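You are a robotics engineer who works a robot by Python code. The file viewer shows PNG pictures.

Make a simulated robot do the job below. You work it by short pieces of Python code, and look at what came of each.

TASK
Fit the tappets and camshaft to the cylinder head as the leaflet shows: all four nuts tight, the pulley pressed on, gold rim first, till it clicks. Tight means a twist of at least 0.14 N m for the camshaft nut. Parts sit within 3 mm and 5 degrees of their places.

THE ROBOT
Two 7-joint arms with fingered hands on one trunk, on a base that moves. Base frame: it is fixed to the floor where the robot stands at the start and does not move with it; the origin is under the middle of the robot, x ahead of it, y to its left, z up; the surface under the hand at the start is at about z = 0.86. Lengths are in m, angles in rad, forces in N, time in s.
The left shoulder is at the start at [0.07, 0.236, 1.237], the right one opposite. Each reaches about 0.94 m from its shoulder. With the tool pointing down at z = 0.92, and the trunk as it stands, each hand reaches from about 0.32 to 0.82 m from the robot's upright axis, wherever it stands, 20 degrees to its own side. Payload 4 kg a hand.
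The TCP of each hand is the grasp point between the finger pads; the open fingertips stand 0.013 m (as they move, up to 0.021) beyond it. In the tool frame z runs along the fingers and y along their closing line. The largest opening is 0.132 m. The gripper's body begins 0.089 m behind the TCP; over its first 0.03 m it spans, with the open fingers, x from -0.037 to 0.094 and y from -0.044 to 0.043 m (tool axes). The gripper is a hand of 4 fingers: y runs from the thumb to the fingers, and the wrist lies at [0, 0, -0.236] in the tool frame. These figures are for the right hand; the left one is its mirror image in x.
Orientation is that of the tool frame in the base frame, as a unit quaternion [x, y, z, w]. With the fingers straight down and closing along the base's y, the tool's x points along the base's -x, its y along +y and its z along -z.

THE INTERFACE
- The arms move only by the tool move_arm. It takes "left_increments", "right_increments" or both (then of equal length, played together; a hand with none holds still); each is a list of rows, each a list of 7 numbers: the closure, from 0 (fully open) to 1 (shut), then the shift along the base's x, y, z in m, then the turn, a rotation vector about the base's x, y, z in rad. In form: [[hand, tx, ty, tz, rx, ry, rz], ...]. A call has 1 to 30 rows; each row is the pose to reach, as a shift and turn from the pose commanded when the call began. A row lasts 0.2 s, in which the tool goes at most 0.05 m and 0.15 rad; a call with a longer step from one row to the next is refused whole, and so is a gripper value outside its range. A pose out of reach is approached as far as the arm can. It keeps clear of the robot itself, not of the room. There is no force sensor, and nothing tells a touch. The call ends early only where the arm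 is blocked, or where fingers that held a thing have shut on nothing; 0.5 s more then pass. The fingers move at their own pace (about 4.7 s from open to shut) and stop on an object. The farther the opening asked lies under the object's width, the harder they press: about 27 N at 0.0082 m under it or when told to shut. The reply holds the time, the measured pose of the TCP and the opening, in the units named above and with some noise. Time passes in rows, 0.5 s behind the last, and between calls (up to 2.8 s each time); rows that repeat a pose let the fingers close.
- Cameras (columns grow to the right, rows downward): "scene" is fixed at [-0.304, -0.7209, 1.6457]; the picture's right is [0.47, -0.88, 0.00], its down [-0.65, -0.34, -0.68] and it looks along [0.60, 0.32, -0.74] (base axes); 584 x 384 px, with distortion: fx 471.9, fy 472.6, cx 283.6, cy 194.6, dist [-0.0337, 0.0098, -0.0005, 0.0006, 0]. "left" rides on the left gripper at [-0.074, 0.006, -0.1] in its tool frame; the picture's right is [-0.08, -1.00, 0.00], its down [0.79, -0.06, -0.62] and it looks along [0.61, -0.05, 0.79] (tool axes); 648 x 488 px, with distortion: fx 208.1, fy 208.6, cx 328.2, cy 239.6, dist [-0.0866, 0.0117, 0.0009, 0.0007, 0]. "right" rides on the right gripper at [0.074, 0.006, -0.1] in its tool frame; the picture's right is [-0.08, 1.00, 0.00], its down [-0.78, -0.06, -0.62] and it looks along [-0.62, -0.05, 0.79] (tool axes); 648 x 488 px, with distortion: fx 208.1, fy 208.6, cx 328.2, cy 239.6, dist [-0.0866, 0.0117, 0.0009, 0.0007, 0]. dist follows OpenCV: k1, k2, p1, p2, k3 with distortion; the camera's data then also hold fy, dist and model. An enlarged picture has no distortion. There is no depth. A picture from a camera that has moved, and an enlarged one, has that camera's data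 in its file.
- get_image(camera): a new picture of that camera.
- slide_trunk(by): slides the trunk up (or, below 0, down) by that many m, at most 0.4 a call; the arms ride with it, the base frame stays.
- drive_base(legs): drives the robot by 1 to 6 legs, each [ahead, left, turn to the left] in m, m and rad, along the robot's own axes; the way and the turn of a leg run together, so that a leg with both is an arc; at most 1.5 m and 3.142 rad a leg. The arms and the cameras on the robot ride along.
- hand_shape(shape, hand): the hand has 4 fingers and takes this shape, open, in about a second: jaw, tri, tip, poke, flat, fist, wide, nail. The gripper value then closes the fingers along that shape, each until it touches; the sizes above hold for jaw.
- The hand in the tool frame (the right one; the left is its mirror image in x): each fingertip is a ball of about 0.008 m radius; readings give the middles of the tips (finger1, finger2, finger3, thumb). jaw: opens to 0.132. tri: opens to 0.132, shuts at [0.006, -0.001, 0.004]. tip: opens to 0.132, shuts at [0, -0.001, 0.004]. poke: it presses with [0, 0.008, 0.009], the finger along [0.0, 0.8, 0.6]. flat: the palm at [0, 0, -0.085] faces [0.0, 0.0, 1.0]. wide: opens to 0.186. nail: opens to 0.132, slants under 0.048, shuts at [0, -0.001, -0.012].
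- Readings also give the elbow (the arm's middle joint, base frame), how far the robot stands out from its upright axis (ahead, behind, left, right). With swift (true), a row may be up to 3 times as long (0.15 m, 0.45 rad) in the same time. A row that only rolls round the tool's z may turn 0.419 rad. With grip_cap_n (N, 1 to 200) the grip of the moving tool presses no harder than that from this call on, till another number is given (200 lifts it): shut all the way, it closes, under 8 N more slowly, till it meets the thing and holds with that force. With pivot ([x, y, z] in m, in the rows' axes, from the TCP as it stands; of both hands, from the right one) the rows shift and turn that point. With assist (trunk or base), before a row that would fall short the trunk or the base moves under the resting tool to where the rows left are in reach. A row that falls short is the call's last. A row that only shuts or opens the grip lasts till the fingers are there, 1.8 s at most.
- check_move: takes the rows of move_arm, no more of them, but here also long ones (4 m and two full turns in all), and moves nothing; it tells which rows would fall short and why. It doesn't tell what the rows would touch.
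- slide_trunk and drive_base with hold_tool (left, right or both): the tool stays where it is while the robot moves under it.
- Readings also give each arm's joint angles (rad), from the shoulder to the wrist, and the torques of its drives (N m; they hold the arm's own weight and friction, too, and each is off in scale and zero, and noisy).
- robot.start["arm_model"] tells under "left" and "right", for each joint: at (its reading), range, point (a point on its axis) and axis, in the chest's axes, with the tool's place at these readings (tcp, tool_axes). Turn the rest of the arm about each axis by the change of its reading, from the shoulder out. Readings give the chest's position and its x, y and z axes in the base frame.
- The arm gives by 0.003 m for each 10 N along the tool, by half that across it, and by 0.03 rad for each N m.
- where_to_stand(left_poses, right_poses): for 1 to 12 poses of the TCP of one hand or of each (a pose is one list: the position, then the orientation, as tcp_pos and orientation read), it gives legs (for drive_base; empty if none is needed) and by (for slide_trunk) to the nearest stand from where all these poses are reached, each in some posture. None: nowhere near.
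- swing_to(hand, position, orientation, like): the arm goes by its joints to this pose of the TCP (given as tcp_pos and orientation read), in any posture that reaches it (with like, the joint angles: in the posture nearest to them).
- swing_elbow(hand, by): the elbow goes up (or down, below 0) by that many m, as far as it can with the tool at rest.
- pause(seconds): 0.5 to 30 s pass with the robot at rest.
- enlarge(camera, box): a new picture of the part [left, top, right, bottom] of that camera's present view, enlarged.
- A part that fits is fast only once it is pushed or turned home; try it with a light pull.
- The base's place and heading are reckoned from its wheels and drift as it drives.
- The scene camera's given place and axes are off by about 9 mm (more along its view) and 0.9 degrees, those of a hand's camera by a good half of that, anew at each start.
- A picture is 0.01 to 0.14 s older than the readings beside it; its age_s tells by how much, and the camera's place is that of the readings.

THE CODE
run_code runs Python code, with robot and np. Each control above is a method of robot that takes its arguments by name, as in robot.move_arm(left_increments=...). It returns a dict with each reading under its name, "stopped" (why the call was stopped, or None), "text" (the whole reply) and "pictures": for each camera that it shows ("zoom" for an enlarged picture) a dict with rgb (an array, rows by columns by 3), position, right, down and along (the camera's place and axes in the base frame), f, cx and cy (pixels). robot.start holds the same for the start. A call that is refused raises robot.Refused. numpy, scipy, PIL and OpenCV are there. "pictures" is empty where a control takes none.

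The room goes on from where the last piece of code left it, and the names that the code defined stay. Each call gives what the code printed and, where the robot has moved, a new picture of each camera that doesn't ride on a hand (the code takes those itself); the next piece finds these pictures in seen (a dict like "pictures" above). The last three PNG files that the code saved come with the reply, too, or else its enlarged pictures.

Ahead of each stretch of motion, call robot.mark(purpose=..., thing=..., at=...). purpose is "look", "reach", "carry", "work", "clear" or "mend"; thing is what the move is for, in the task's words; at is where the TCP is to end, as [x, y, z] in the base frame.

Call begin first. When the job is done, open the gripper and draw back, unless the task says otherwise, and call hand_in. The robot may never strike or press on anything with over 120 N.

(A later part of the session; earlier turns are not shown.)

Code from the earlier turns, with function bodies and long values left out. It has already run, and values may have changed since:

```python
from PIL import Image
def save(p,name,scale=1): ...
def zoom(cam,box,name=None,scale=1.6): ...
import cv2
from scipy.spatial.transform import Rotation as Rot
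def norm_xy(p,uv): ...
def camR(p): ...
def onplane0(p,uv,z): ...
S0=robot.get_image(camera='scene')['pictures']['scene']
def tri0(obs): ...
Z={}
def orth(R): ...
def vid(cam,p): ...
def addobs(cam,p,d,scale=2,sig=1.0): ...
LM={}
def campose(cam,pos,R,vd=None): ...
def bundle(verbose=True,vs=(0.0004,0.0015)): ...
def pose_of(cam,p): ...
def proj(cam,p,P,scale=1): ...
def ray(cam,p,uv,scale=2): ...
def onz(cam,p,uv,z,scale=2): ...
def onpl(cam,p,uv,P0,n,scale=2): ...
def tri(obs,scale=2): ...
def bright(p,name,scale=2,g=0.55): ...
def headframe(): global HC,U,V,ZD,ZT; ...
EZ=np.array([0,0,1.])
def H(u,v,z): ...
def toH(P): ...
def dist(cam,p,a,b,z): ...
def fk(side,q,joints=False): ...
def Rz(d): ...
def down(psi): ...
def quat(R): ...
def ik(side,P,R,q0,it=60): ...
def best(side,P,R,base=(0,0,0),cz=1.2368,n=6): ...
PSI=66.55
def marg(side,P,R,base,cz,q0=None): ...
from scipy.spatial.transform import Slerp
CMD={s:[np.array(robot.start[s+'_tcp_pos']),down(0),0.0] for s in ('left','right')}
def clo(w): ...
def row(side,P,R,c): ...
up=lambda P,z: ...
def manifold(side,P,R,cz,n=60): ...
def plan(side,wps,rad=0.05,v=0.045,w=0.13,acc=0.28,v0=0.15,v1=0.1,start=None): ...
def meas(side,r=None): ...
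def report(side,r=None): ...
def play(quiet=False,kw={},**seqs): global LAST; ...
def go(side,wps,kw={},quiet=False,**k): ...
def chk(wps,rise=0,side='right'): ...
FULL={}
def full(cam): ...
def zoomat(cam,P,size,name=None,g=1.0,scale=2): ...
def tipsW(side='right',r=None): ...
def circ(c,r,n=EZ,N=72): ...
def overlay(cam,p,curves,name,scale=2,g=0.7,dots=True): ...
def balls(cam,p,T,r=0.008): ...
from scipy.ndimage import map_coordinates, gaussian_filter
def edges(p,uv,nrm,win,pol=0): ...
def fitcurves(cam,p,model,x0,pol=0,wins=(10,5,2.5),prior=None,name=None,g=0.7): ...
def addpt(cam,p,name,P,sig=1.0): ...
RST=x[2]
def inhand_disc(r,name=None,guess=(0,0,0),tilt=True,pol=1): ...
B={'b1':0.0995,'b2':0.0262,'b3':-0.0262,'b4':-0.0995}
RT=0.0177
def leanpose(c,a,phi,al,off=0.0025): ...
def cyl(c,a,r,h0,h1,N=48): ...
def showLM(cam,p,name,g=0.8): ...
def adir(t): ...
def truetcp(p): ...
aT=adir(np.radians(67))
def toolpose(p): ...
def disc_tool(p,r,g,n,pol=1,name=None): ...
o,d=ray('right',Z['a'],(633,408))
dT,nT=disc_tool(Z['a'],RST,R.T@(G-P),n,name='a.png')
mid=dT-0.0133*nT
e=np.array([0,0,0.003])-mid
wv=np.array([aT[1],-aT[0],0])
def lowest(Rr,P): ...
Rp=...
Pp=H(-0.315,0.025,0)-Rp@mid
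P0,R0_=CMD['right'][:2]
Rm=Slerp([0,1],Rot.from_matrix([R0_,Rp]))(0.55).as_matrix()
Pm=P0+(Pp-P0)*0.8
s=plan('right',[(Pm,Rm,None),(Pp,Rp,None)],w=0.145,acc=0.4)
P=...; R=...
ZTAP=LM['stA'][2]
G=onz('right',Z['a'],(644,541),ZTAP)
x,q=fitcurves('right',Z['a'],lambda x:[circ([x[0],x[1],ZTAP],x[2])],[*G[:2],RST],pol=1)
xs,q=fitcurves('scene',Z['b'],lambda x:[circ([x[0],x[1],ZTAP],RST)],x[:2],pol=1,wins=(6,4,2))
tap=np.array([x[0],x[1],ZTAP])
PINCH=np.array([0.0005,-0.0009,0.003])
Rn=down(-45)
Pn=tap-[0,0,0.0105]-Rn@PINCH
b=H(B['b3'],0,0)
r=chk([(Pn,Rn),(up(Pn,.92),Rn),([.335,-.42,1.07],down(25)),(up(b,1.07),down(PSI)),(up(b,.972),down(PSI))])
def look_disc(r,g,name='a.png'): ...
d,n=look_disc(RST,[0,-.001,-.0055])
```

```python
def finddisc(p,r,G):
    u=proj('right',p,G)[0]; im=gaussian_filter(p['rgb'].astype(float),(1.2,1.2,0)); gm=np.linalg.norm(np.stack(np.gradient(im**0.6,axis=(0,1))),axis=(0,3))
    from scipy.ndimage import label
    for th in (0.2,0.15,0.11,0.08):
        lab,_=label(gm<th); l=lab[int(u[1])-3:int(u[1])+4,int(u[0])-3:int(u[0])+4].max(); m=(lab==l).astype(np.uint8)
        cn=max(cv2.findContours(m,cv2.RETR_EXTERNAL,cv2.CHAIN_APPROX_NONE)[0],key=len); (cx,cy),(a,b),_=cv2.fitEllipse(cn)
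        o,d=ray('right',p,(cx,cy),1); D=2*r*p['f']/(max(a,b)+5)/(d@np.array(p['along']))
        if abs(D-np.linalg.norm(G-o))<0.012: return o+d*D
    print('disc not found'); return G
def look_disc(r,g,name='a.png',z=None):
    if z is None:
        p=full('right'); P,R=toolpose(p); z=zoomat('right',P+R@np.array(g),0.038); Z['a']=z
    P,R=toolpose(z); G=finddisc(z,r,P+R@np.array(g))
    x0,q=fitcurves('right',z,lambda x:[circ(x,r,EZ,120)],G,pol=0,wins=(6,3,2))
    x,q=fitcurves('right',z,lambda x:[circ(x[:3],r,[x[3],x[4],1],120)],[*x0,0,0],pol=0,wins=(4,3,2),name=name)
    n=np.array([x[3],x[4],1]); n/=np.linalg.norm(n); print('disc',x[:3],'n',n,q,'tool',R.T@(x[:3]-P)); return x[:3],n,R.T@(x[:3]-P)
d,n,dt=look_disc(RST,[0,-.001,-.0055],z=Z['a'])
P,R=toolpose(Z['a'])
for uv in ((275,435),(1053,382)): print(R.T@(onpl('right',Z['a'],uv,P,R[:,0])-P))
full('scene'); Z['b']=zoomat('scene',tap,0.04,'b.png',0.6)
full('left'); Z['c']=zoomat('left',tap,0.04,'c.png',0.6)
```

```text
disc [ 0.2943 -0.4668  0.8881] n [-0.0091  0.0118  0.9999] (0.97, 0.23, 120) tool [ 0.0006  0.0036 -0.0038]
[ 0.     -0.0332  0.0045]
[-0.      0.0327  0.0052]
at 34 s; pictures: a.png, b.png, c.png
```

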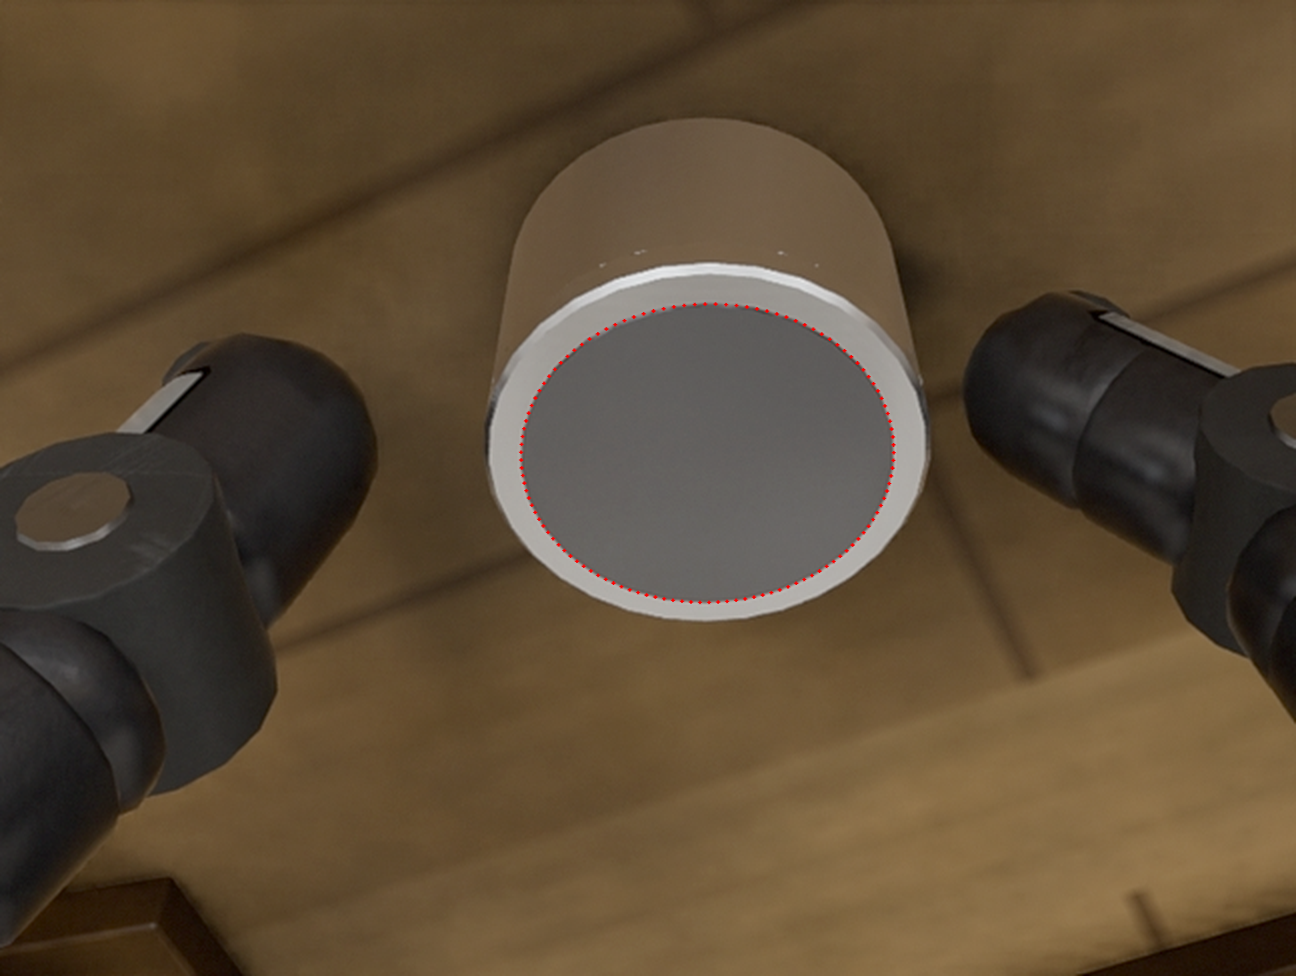

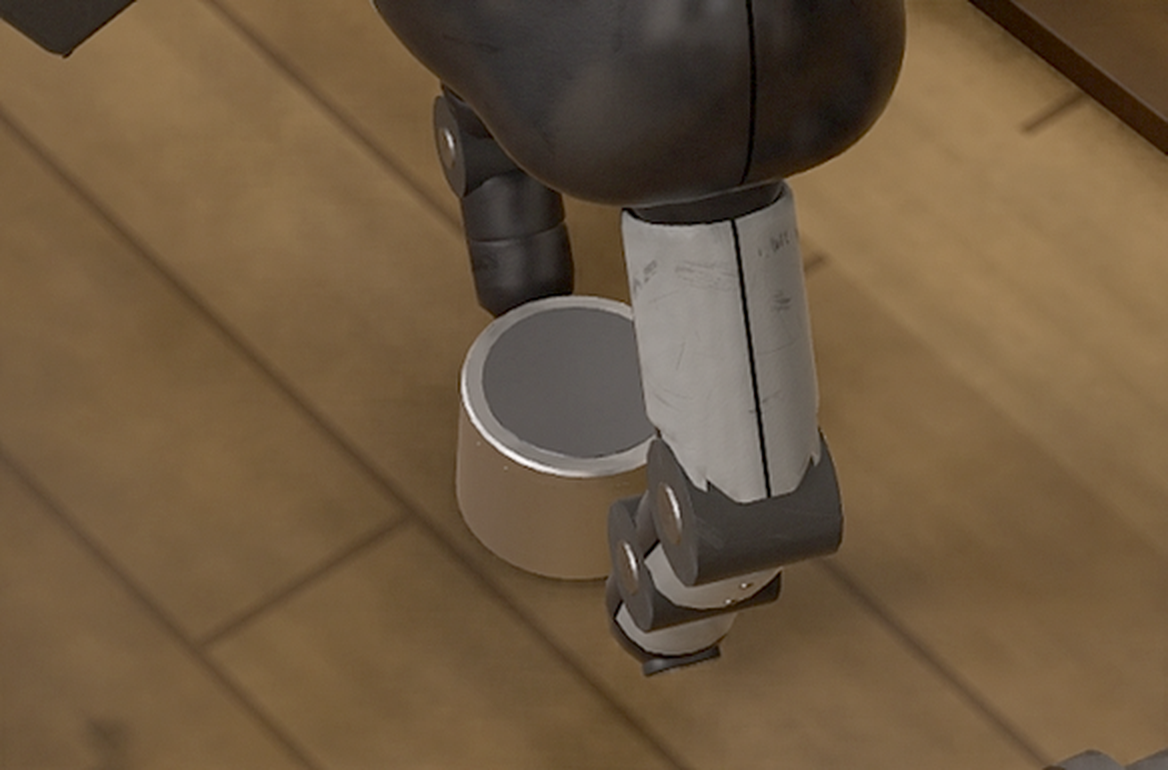

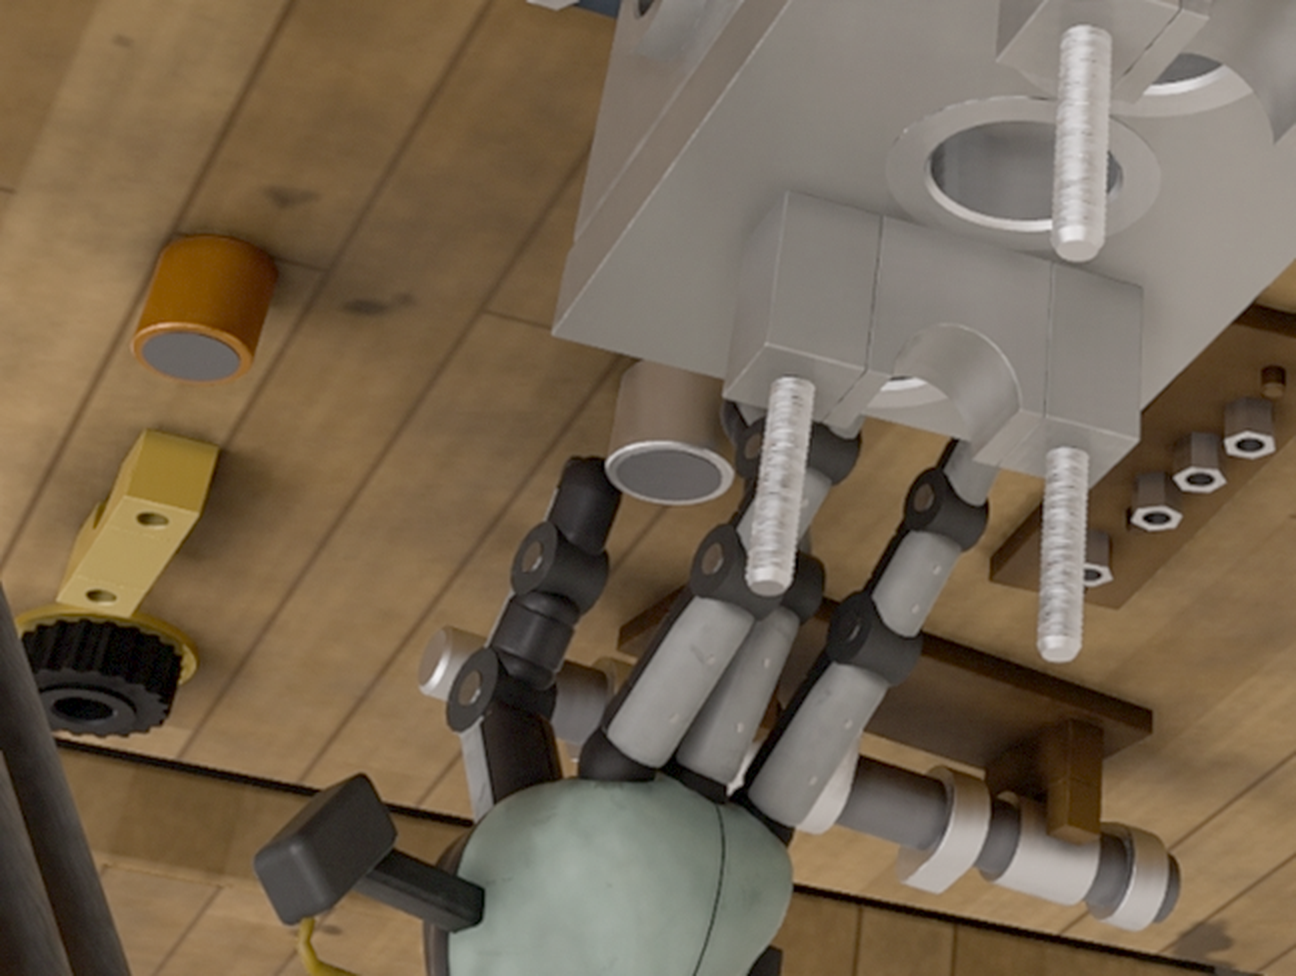

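```python
xs,q=fitcurves('scene',Z['b'],lambda x:[circ([x[0],x[1],ZTAP],RST)],d[:2],pol=1,wins=(8,4,2)); print(xs,q)
xl,q=fitcurves('left',Z['c'],lambda x:[circ([x[0],x[1],ZTAP],RST)],d[:2],pol=1,wins=(8,4,2)); print(xl,q)
P,R=toolpose(Z['a'])
for cam,z,xx,nm in (('scene',Z['b'],xs,'a.png'),('left',Z['c'],xl,'b.png')):
    Ps=P+np.r_[xx,ZTAP]-d
    T=[Ps+R@[0,-.0332,.0045],Ps+R@[0,.0327,.0052]]
    overlay(cam,z,balls(cam,z,T)+[circ(np.r_[xx,ZTAP],RST)],nm,g=.6)
    if cam=='scene':
        for uv in ((738,220),(768,497),(682,662)): print(R.T@(onpl(cam,z,uv,Ps,R[:,0])-Ps))
        sh=Ps-P
        for a,b in (((73,508),(629,563)),):
            o1,d1=ray('right',Z['a'],a); o2,d2=ray('scene',z,b); o1=o1+sh
            t=np.linalg.lstsq(np.c_[d1,-d2],o2-o1,rcond=None)[0]; print('pin',R.T@(o1+t[0]*d1-Ps),R.T@(o2+t[1]*d2-Ps))
```

```text
[ 0.2942 -0.465 ] (0.96, 0.21, 53)
[ 0.293  -0.4697] (0.92, 0.2, 72)
[ 0.     -0.0464 -0.0945]
[-0.     -0.0649 -0.0575]
[-0.     -0.0414  0.0087]
pin [ 0.0099 -0.0408 -0.0166] [ 0.0093 -0.0406 -0.0169]
at 34 s; pictures: a.png, b.png
```

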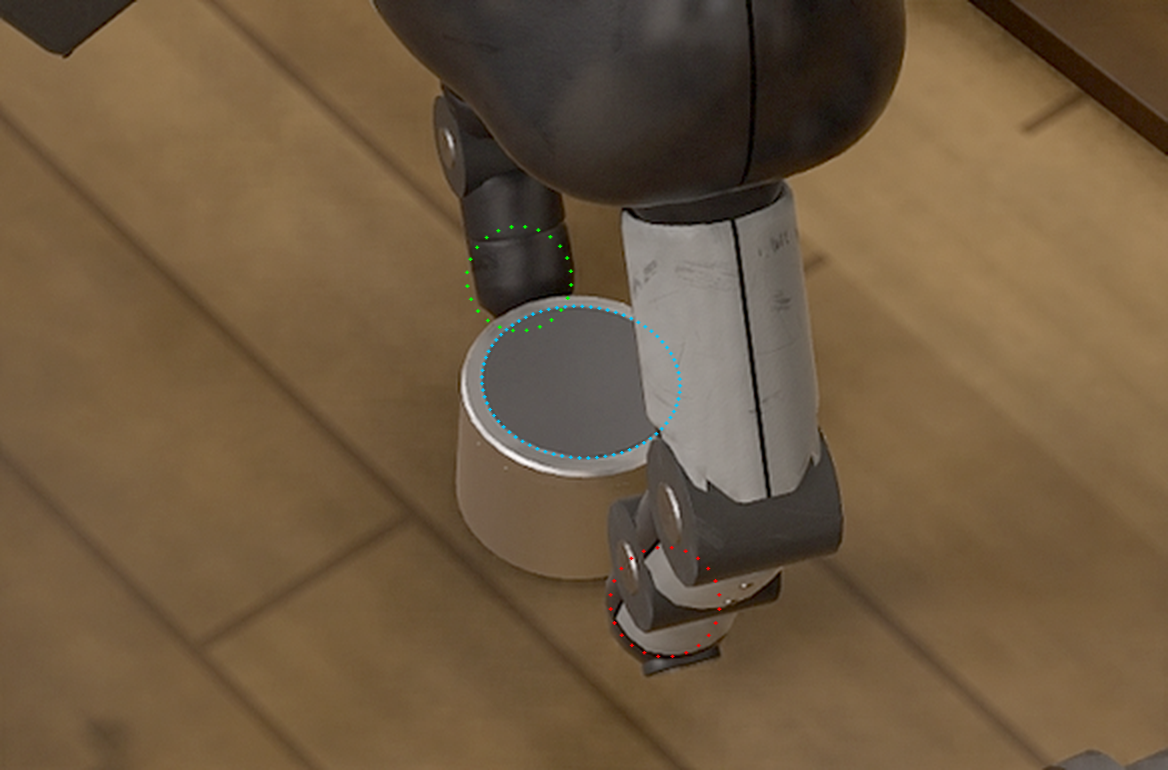

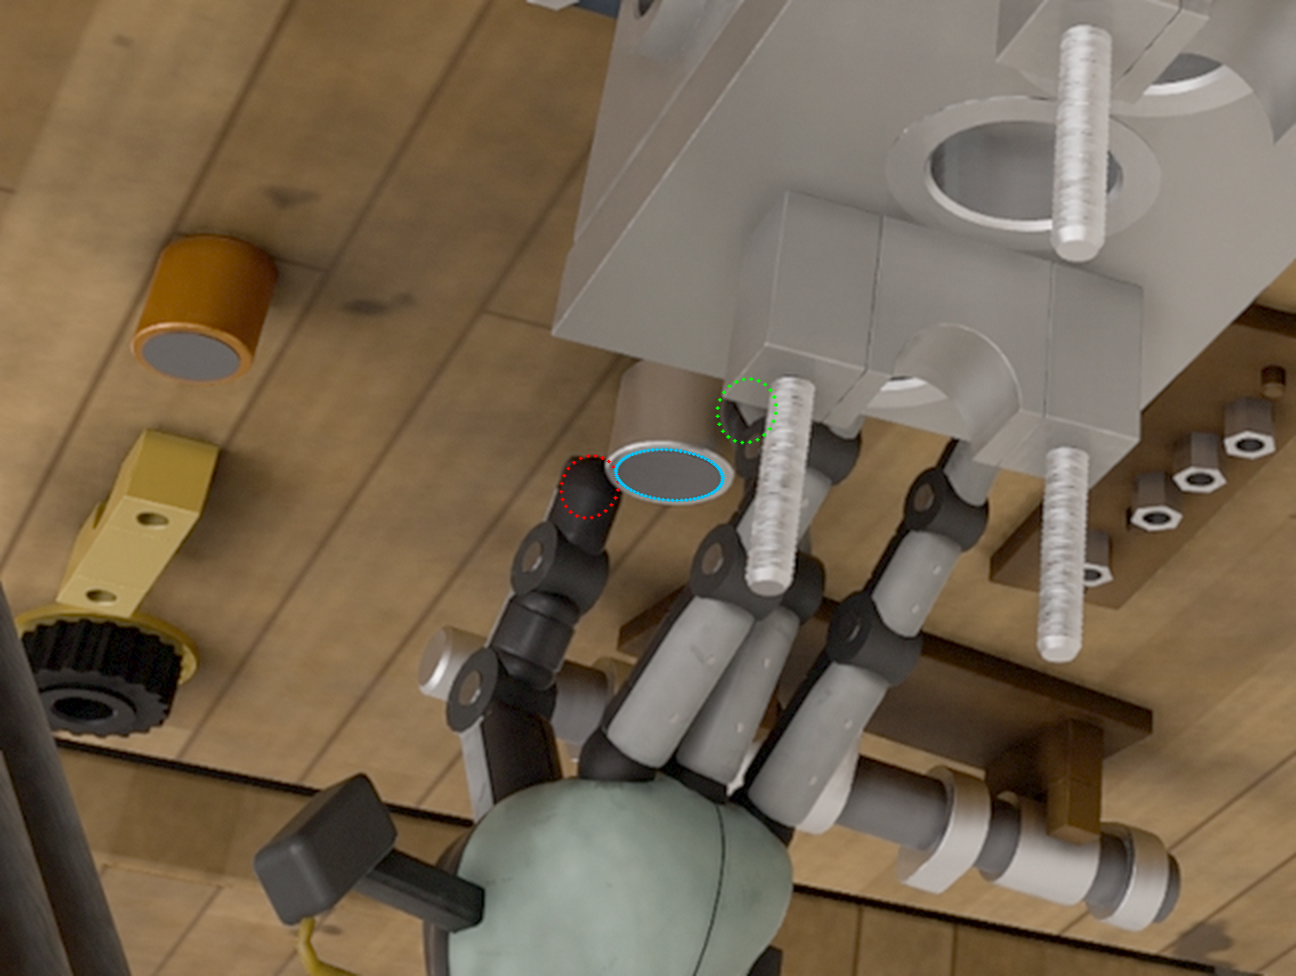

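```python
PINCH=np.array([-0.0004,-0.0007,0.0045]); DG=PINCH-[0,0,0.0105]
Rn=CMD['right'][1]; Pn=CMD['right'][0]+Rn@(dt-DG)
s=plan('right',[(Pn,Rn,clo(0.043))],v=0.004)
play(right=s+[(Pn,Rn,clo(0.029))],kw=dict(grip_cap_n=200))
d,n,dt=look_disc(RST,DG,'a.png')
robot.mark(purpose='carry',thing='steel tappet',at=up(b,0.975).tolist())
go('right',[(Pn+[0,0,0.015],None,None)],v=0.012)
d,n,dt=look_disc(RST,DG,'b.png')
```

```text
right t 36.6 stopped None P [ 0.2955 -0.4636  0.8794] err mm [-0.8 -1.2 -0. ] rot err [ 0.0022 -0.0052 -0.0005] w 0.0315
  tips [[0.0232, 0.0947, -0.0046], [0.0001, 0.0214, 0.0047], [-0.0226, 0.0945, -0.0052], [-0.0001, -0.0261, 0.0029]] 
  q [0.607, 1.466, -1.408, 1.906, -0.815, -0.321, 1.087] tq [6.64, 13.32, 5.17, 1.84, 0.16, 0.04, 0.02] chest [0.004, -0.0014, 1.4349]
disc [ 0.2936 -0.4669  0.8872] n [-0.015   0.0133  0.9998] (0.99, 0.25, 120) tool [-0.0001 -0.0011 -0.0065]
right t 37.9 stopped None P [ 0.2955 -0.4626  0.8962] err mm [-0.8 -0.2  1.8] rot err [ 0.0022 -0.0052 -0.0005] w 0.0311
  tips [[0.0234, 0.0891, -0.0016], [-0.0002, 0.0218, 0.0047], [-0.0227, 0.0801, 0.0037], [-0.0001, -0.0261, 0.0029]] 
  q [0.623, 1.497, -1.389, 1.95, -0.852, -0.318, 1.112] tq [6.85, 12.97, 5.19, 1.67, 0.17, 0.08, 0.01] chest [0.004, -0.0014, 1.4349]
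disc [ 0.2956 -0.4659  0.9028] n [-0.0118  0.0224  0.9997] (0.99, 0.24, 120) tool [-0.0001 -0.0008 -0.0059]
at 38 s; pictures: scene, a.png, b.png
```

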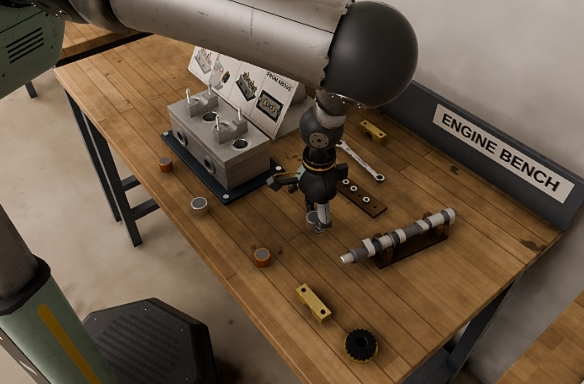

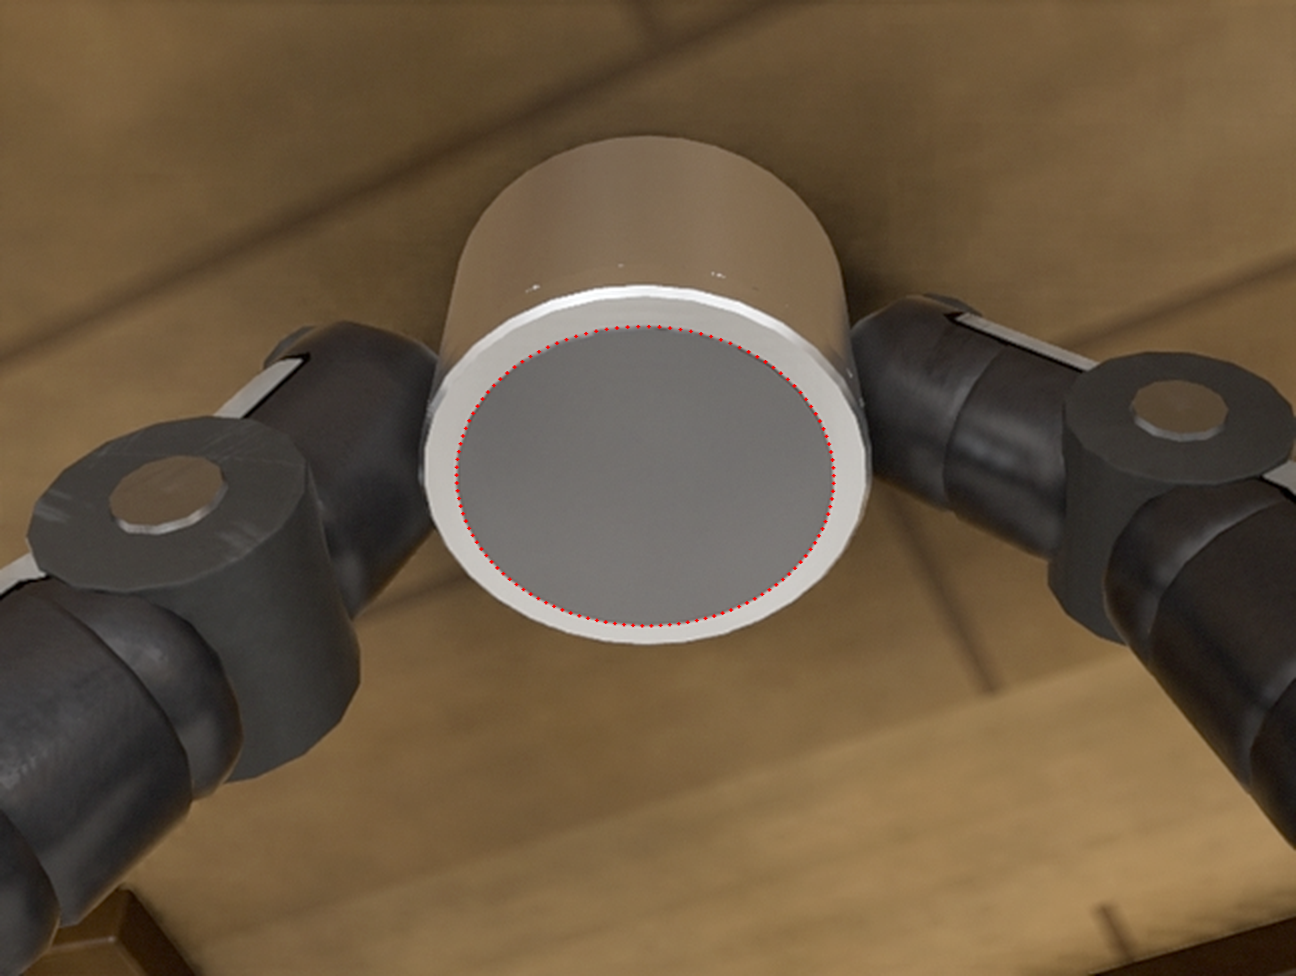

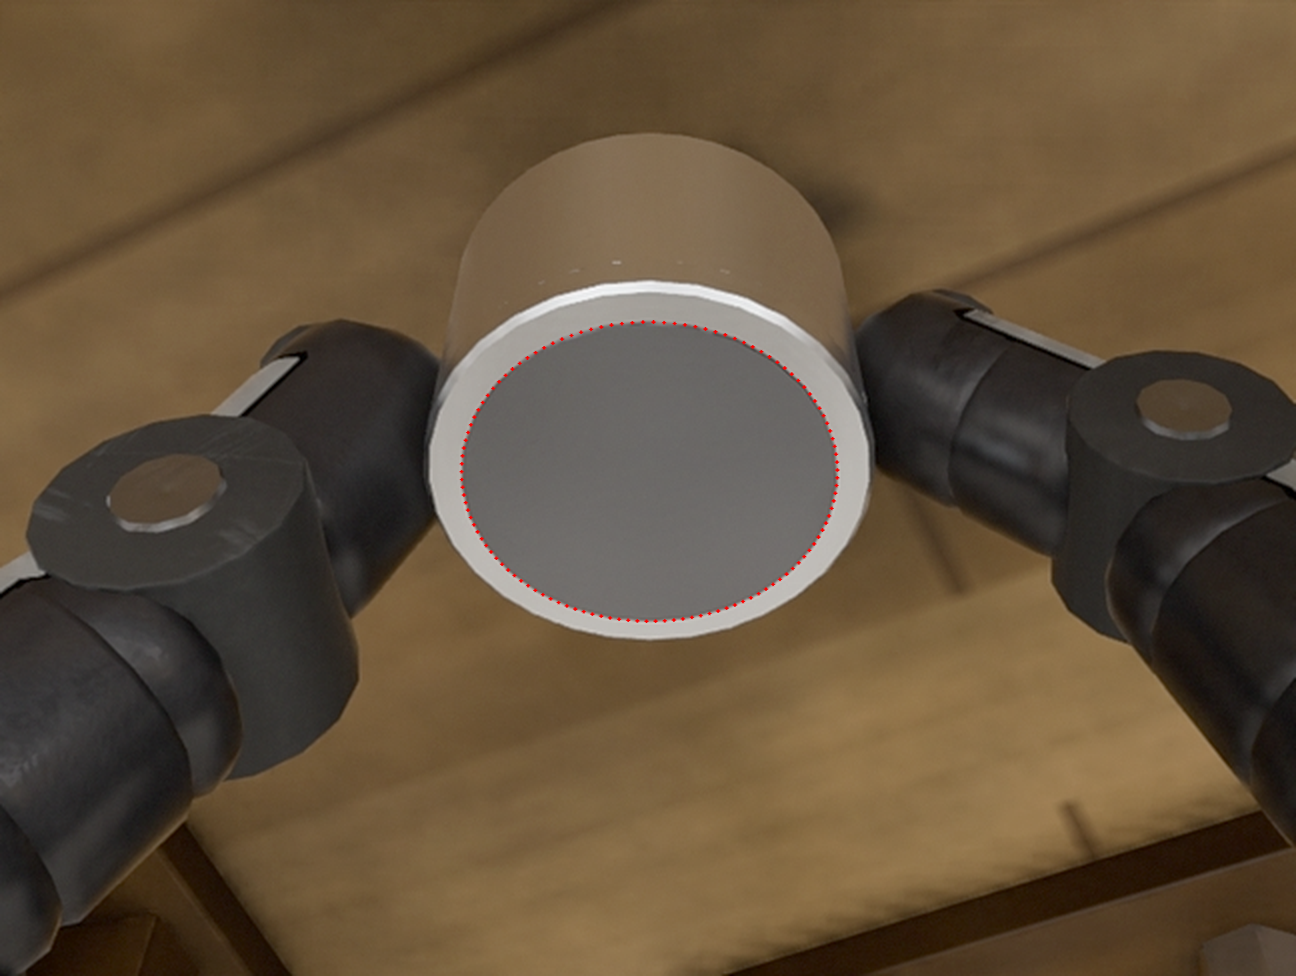

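```python
go('right',[([.33,-.42,1.065],down(15),None),(up(b,1.065),down(PSI),None),(up(b,1.048),None,None)],rad=[0.06,0.015],v=0.04,w=0.14)
d,n,dt=look_disc(RST,DG,'a.png')
Z['R10']=zoom('right',[170,20,500,330]); showLM('right',Z['R10'],'b.png')
```

```text
!! clock: 43.0
left_tcp_pos: [0.4004, 0.2117, 1.1392]
left_orientation: [-0.706, 0.708, -0.001, 0.0]
left_grip_width: 0.1317
left_shape: jaw
left_fingertips: [[-0.023, 0.0746, 0.005], [0.0005, 0.0742, 0.0048], [0.023, 0.0745, 0.005], [-0.0001, -0.0755, 0.0039]]
left_joint angles: [2.002, 0.824, -2.025, 2.313, -1.281, 0.124, -0.133]
left_joint torques: [20.52, -0.32, 4.89, -2.11, -0.35, 0.09, 0.15]
left_elbow: [0.3096, 0.4699, 1.5329]
right_tcp_pos: [0.7106, -0.0791, 1.0664]
right_orientation: [-0.132, 0.991, 0.001, 0.001]
right_grip_width: 0.0312
right_shape: tip
right_fingertips: [[0.0228, 0.0775, 0.0031], [-0.0002, 0.0218, 0.0047], [-0.0228, 0.0777, 0.0036], [-0.0008, -0.0254, 0.0029]]
right_joint angles: [1.623, -0.19, -2.527, 0.487, -1.025, 0.846, 0.642]
right_joint torques: [25.26, 1.34, 0.31, -6.24, 0.11, -0.31, -0.03]
right_elbow: [0.4092, -0.1504, 1.4281]
right hand out of reach, approached as far as the arm can: row 21 (row 21: joint 3 at its end (1 is at the shoulder); short by 0.035 m and 0.0 rad)
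right joints allow a turn about the tool's z of: [2.443, -3.665]
trunk travel left (down, up): [-0.915, 0.025]
robot x, y, heading: [-0.0021, 0.0011, 0.001]
stands out: [0.765, 0.288, 0.55, 0.302]
chest position: [0.006, 0.0002, 1.436]
chest axes: [[1.0, 0.0001, -0.0037], [-0.0001, 1.0, -0.0007], [0.0037, 0.0007, 1.0]]
right t 43.0 stopped None P [ 0.7106 -0.0791  1.0664] err mm [-292.4 -262.3    1.4] rot err [ 0.0022 -0.0017  0.0021] w 0.0312
  tips [[0.0228, 0.0775, 0.0031], [-0.0002, 0.0218, 0.0047], [-0.0228, 0.0777, 0.0036], [-0.0008, -0.0254, 0.0029]] 
  q [1.623, -0.19, -2.527, 0.487, -1.025, 0.846, 0.642] tq [25.26, 1.34, 0.31, -6.24, 0.11, -0.31, -0.03] chest [0.006, 0.0002, 1.436]
disc [ 0.7094 -0.0801  1.0731] n [-0.0329  0.006   0.9994] (1.0, 0.21, 120) tool [ 0.0001 -0.0005 -0.0062]
{}
at 43 s; pictures: scene, a.png, b.png
```

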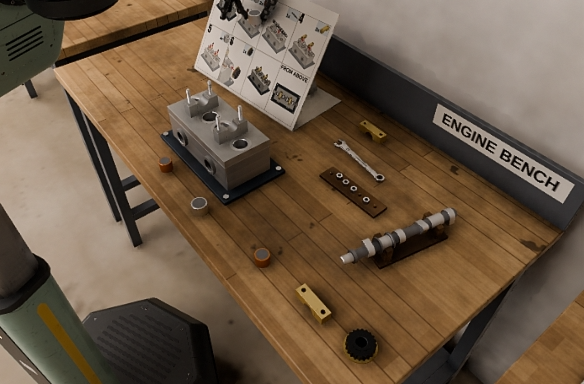

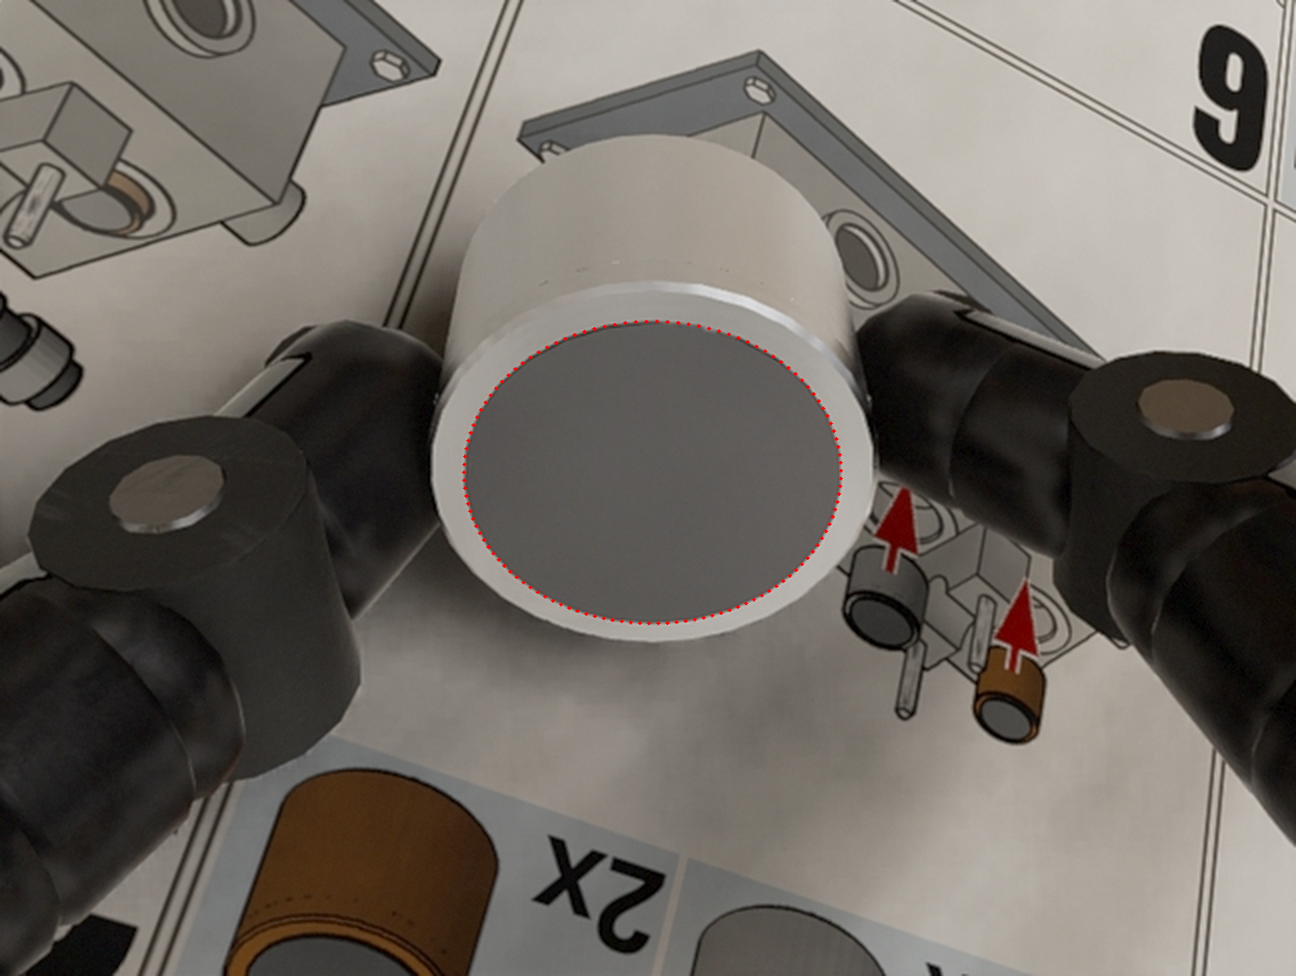

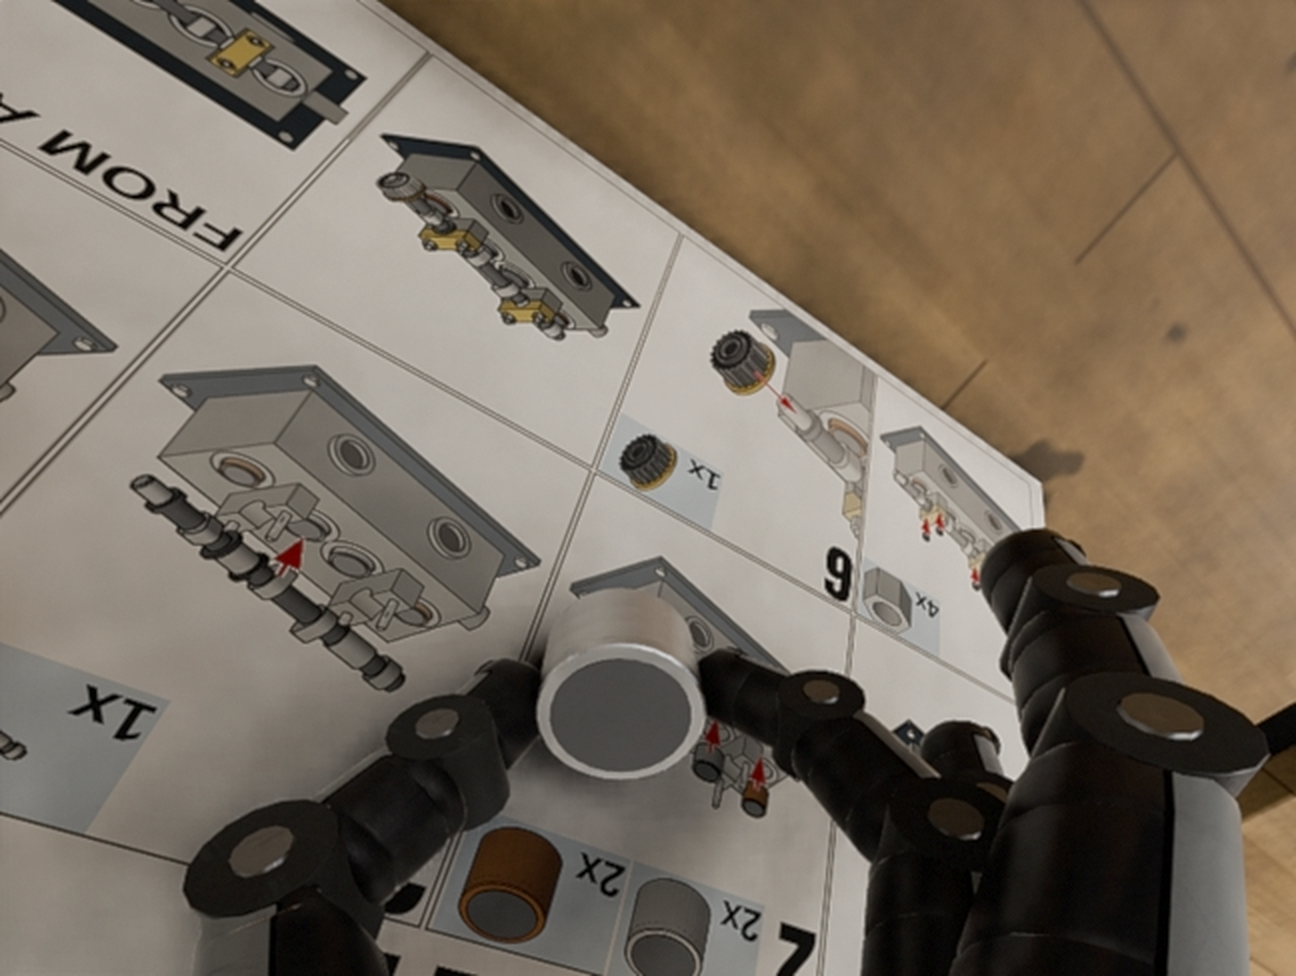

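```python
print(b)
Lold=FULL['left']; Lnew=full('left'); Snew=full('scene')
Z['a']=zoom('scene',[180,0,350,145],'a.png',2)
Z['b']=zoom('left',[360,170,648,420],'b.png',2)
im=np.hstack([S0['rgb'][0:150,180:350],Snew['rgb'][0:150,180:350]]); Image.fromarray(im).resize((1360,600),Image.LANCZOS).save('c.png')
print('old corner',LM['leaf'],toH(LM['leaf']))
for nm,(p_,uv) in dict(oldL=(Lold,(698,278)),).items(): print(nm,toH(onz('left',p_,uv,LM['leaf'][2],1.5)))
print('old foot back',toH(onz('scene',Z['S2'],(393,10),ZT+.003)),toH(onz('right',Z['R2'],(1024,935),ZT+.003)))
```

```text
(629, 563)
old corner [ 0.508  -0.249   0.8664] [-0.0405  0.1357 -0.0955]
oldL [ 0.3802  0.1293 -0.0955]
old foot back [-0.0396  0.3272 -0.0976] [-0.0369  0.3289 -0.0976]
at 43 s; pictures: a.png, b.png, c.png
```

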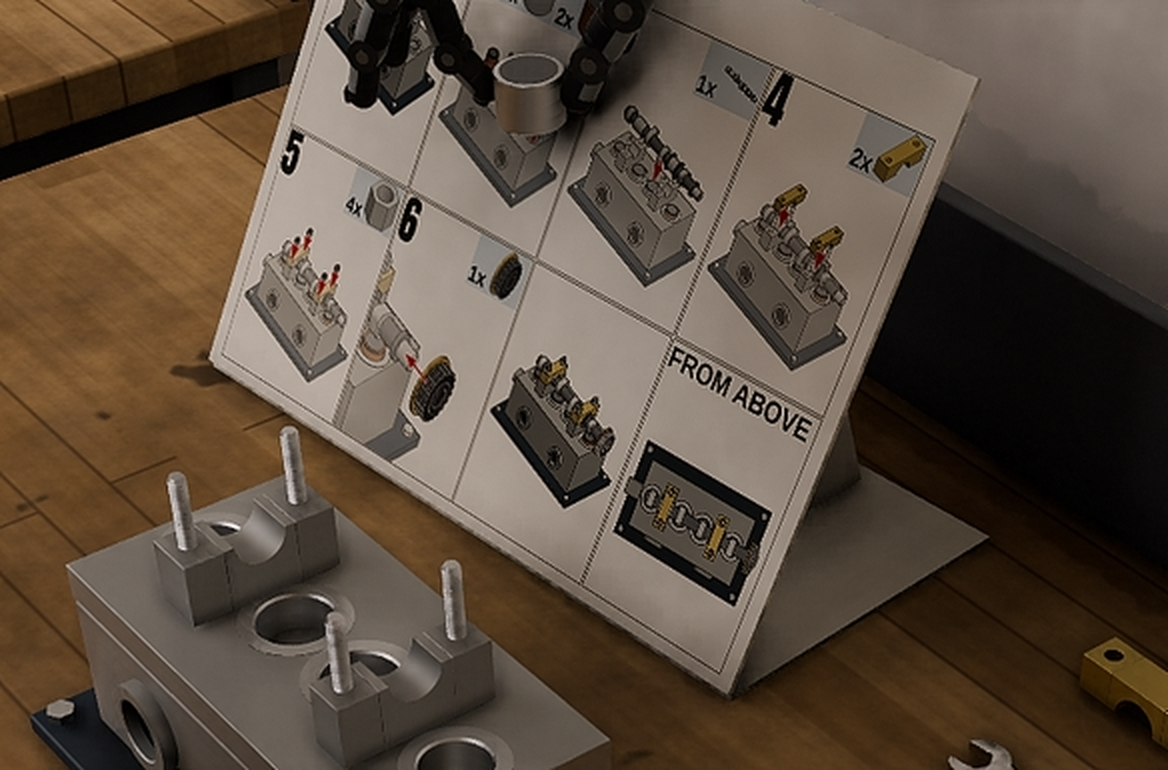

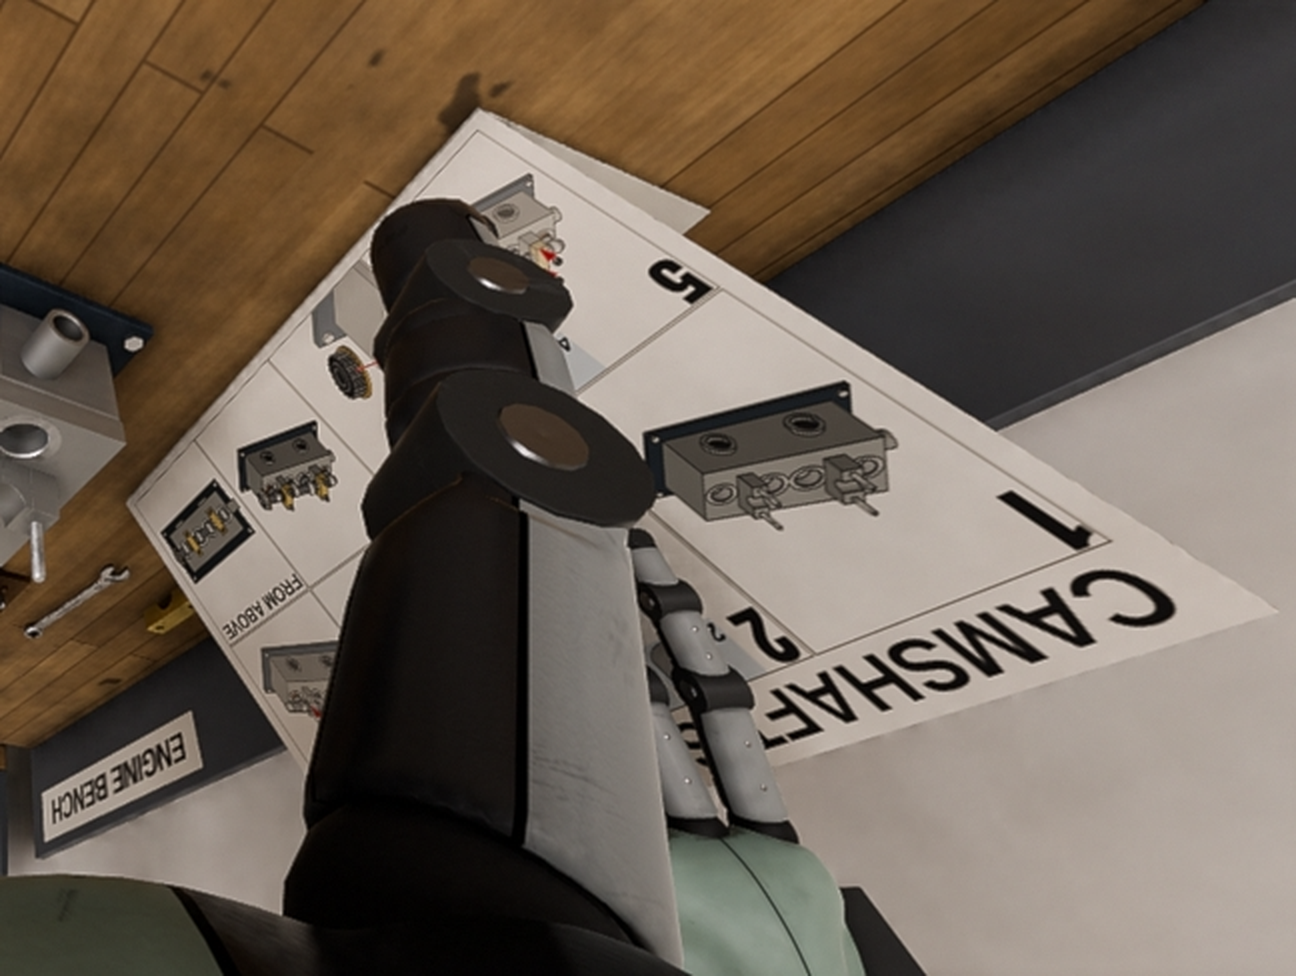

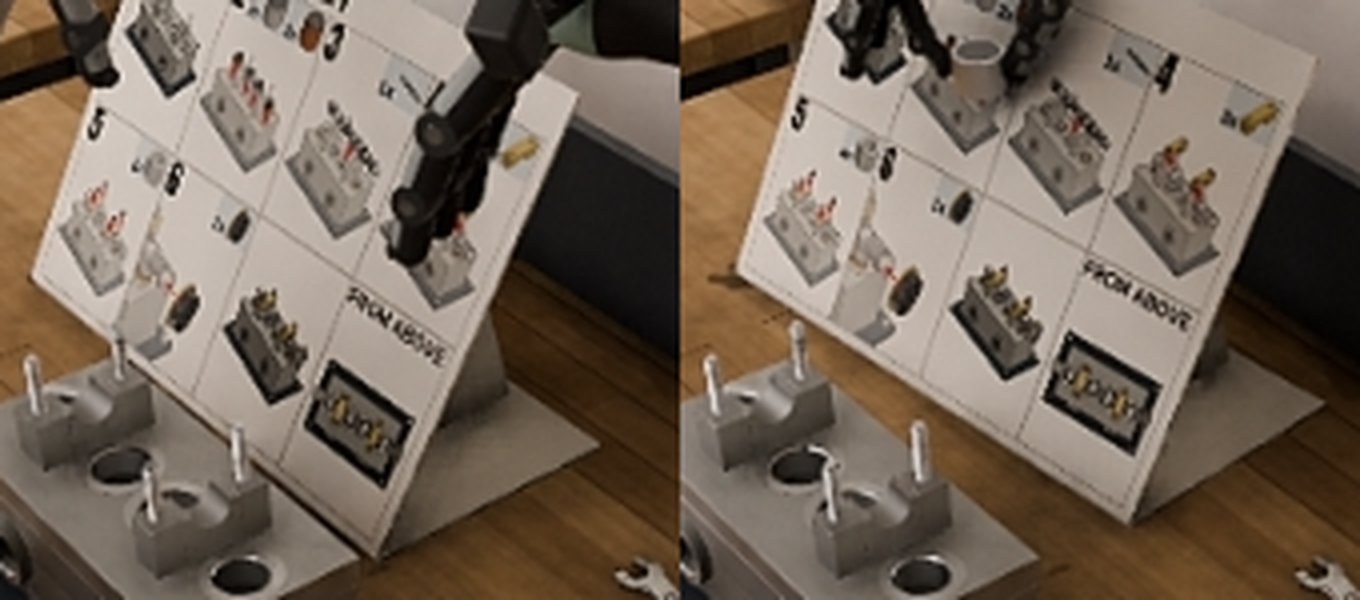

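```python
zl=LM['leaf'][2]
LF={}
LF['br'],e1=tri([('scene',Z['a'],(730,696)),('left',Z['b'],(127,501))]); LF['bl'],e2=tri([('scene',Z['a'],(208,358)),('left',Z['b'],(479,109))])
print('new right',toH(LF['br']),e1,'new left',toH(LF['bl']),e2)
print('foot back right',toH(onz('scene',Z['a'],(989,537),ZT+.003)),'left',toH(onz('left',Z['b'],(710,211),ZT+.003)))
m1,e=tri([('scene',Z['a'],(538,259)),('right',Z['R10'],(594,468))]); print(toH(m1),e)
m2,e=tri([('scene',Z['a'],(672,336)),('left',Z['b'],(309,587)),('right',Z['R10'],(225,268))]); print(toH(m2),e)
nl=np.cross(LF['bl']-LF['br'],m2-LF['br']); nl/=np.linalg.norm(nl); print('normal',toH(HC+nl))
print('top right',toH(onpl('scene',Z['a'],(975,78),LF['br'],nl)),'top left',toH(onpl('left',Z['b'],(1279,611),LF['br'],nl)))
print('prop foot',toH(onz('scene',Z['a'],(861,478),ZT+.003)),toH(onz('scene',Z['a'],(812,506),ZT+.003)))
print('tcp',toH(meas('right')[0]))
```

```text
new right [-0.041   0.1942 -0.0975] [0.0001, 0.0001] new left [ 0.379   0.1486 -0.0948] [0.0004, 0.0004]
foot back right [-0.0225  0.3844 -0.0976] left [ 0.399   0.3411 -0.0976]
[0.1712 0.2365 0.0284] [0.0017, 0.0017]
[0.0739 0.2481 0.026 ] [0.0007, 0.0026, 0.0027]
normal [ 0.0981  0.8755 -0.4731]
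top right [-0.0299  0.3372  0.1695] top left [0.3947 0.2893 0.1688]
prop foot [ 0.0602  0.367  -0.0976] [ 0.0567  0.3294 -0.0976]
tcp [0.1959 0.2541 0.1046]
at 43 s; pictures: none, as the robot has not moved
```

```python
def bore(n): return H(B[n],0,0)
def handspheres(P,R,c):
    w=0.132*(1-c); h=max(w,0.012)/2+0.008
    pts=[(0,h,.004,.009),(0,-h,.004,.009),(0,h+.012,-.017,.012),(0,-h-.012,-.017,.012),(0,.5*h+.035,-.045,.013),(0,-.5*h-.04,-.045,.014),
         (.023,.1,-.01,.009),(-.023,.1,-.01,.009),(.023,.077,.004,.009),(-.023,.077,.004,.009),(.023,.07,-.04,.012),(-.023,.07,-.04,.012),
         (.08,.006,-.106,.018),(0,0,-.13,.047),(0,0,-.19,.05),(0,0,-.24,.06)]
    a=np.array(pts); return P+a[:,:3]@R.T,a[:,3]
def boxd(p,lo,hi): return np.linalg.norm(np.maximum(0,np.maximum(np.array(lo)-p,p-np.array(hi))),axis=1)
def clearance(seq,start):
    out={}; prev=start
    for x in seq:
        for t in (0.33,0.66,1):
            S,r=handspheres(prev[0]+(x[0]-prev[0])*t,x[1],x[2]); p=(S-HC)@np.array([U,V,EZ]).T
            d={'table':p[:,2]+ZD-ZT,'head':boxd(p,(-.126,-.07,-.1),(.126,.06,0)),
               'ped':np.minimum(boxd(p,(-.073,-.038,0),(-.052,.038,.031)),boxd(p,(.052,-.038,0),(.073,.038,.031))),
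               'stud':np.min([boxd(p,(su,sv,0),(su,sv,.063))-.004 for su in(-.0625,.0625) for sv in(-.028,.028)],0),
               'leaflet':np.maximum(np.maximum(-((p[:,1]-.13)*.881-(p[:,2]+.097)*.473),-.041-p[:,0]),p[:,2]-.17)}
            for k,v in d.items(): out[k]=min(out.get(k,9),round(float((v-r).min()),3))
        prev=x
    return out
def guard(seq,allow=(),check=True):
    for P,R,c in seq:
        h=toH(P); assert -0.66<h[0]<0.22 and -0.2<h[1]<0.42 and ZT+0.003<P[2]<1.25,('outside the workspace',P)
    cl=clearance(seq,CMD['right']); print('rows',len(seq),'clear',cl)
    for k,v in cl.items(): assert v>-0.002 or k in allow,('would touch',k,v)
    if check:
        st=int(np.ceil(len(seq)/29)); r=robot.check_move(right_increments=[row('right',*x) for x in seq[st-1::st]+[seq[-1]]])
        assert r['text'].startswith('every'),r['text']
def mv(wps,allow=(),check=True,tail=(),kw={},**k):
    s=plan('right',wps,**k); s+=[(s[-1][0],s[-1][1],c) for c in tail]; guard(s,allow,check); return play(kw=kw,right=s)
CMD['right']=[np.array([0.7100,-0.0795,1.065]),down(15),clo(0.029)]
robot.mark(purpose='mend',thing='steel tappet',at=up(bore('b3'),1.065).tolist())
mv([(H(0.16,0.17,1.065-ZD),down(15),None),(up(bore('b3'),1.065),down(PSI),None)],allow=('leaflet',),v=0.04)
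d,n,dt=look_disc(RST,DG,'a.png')
Z['R10']=zoom('right',[170,20,500,330]); showLM('right',Z['R10'],'b.png')
```

```text
rows 13 clear {'table': 0.191, 'head': 0.09, 'ped': 0.059, 'stud': 0.023, 'leaflet': -0.035}
right t 46.7 stopped None P [ 0.3894 -0.1837  1.0666] err mm [ 0.2 -1.8  1.6] rot err [ 0.0039 -0.0022  0.0006] w 0.0312
  tips [[0.0228, 0.0775, 0.0031], [-0.0002, 0.0218, 0.0047], [-0.0228, 0.0777, 0.0036], [0.0004, -0.0259, 0.0037]] 
  q [1.906, 0.677, -2.189, 2.274, -1.093, -0.054, 0.342] tq [15.6, -0.72, 5.77, -0.03, 0.18, 0.03, 0.01] chest [0.0047, 0.0004, 1.4344]
disc [ 0.3883 -0.186   1.0741] n [-0.0227 -0.0191  0.9996] (1.0, 0.23, 120) tool [-0.0001 -0.0006 -0.0061]
{'b1': (645, 778), 'b2': (638, 656), 'b3': (625, 536), 'b4': (611, 292), 'boltBN': (406, 170), 'boltBP': (537, 736), 'boltFN': (805, 126), 'boltFP': (759, 723), 'cBN': (373, 192), 'cBP': (537, 820), 'cFN': (828, 143), 'cFP': (764, 808), 'cuA': (878, 582), 'leaf': (351, 456), 'sBN': (498, 502), 'sBP': (570, 841), 'sFN': (734, 484), 'sFP': (723, 834), 'stA': (987, 145), 't_stain': (254, 205)}
at 47 s; pictures: scene, a.png, b.png
```

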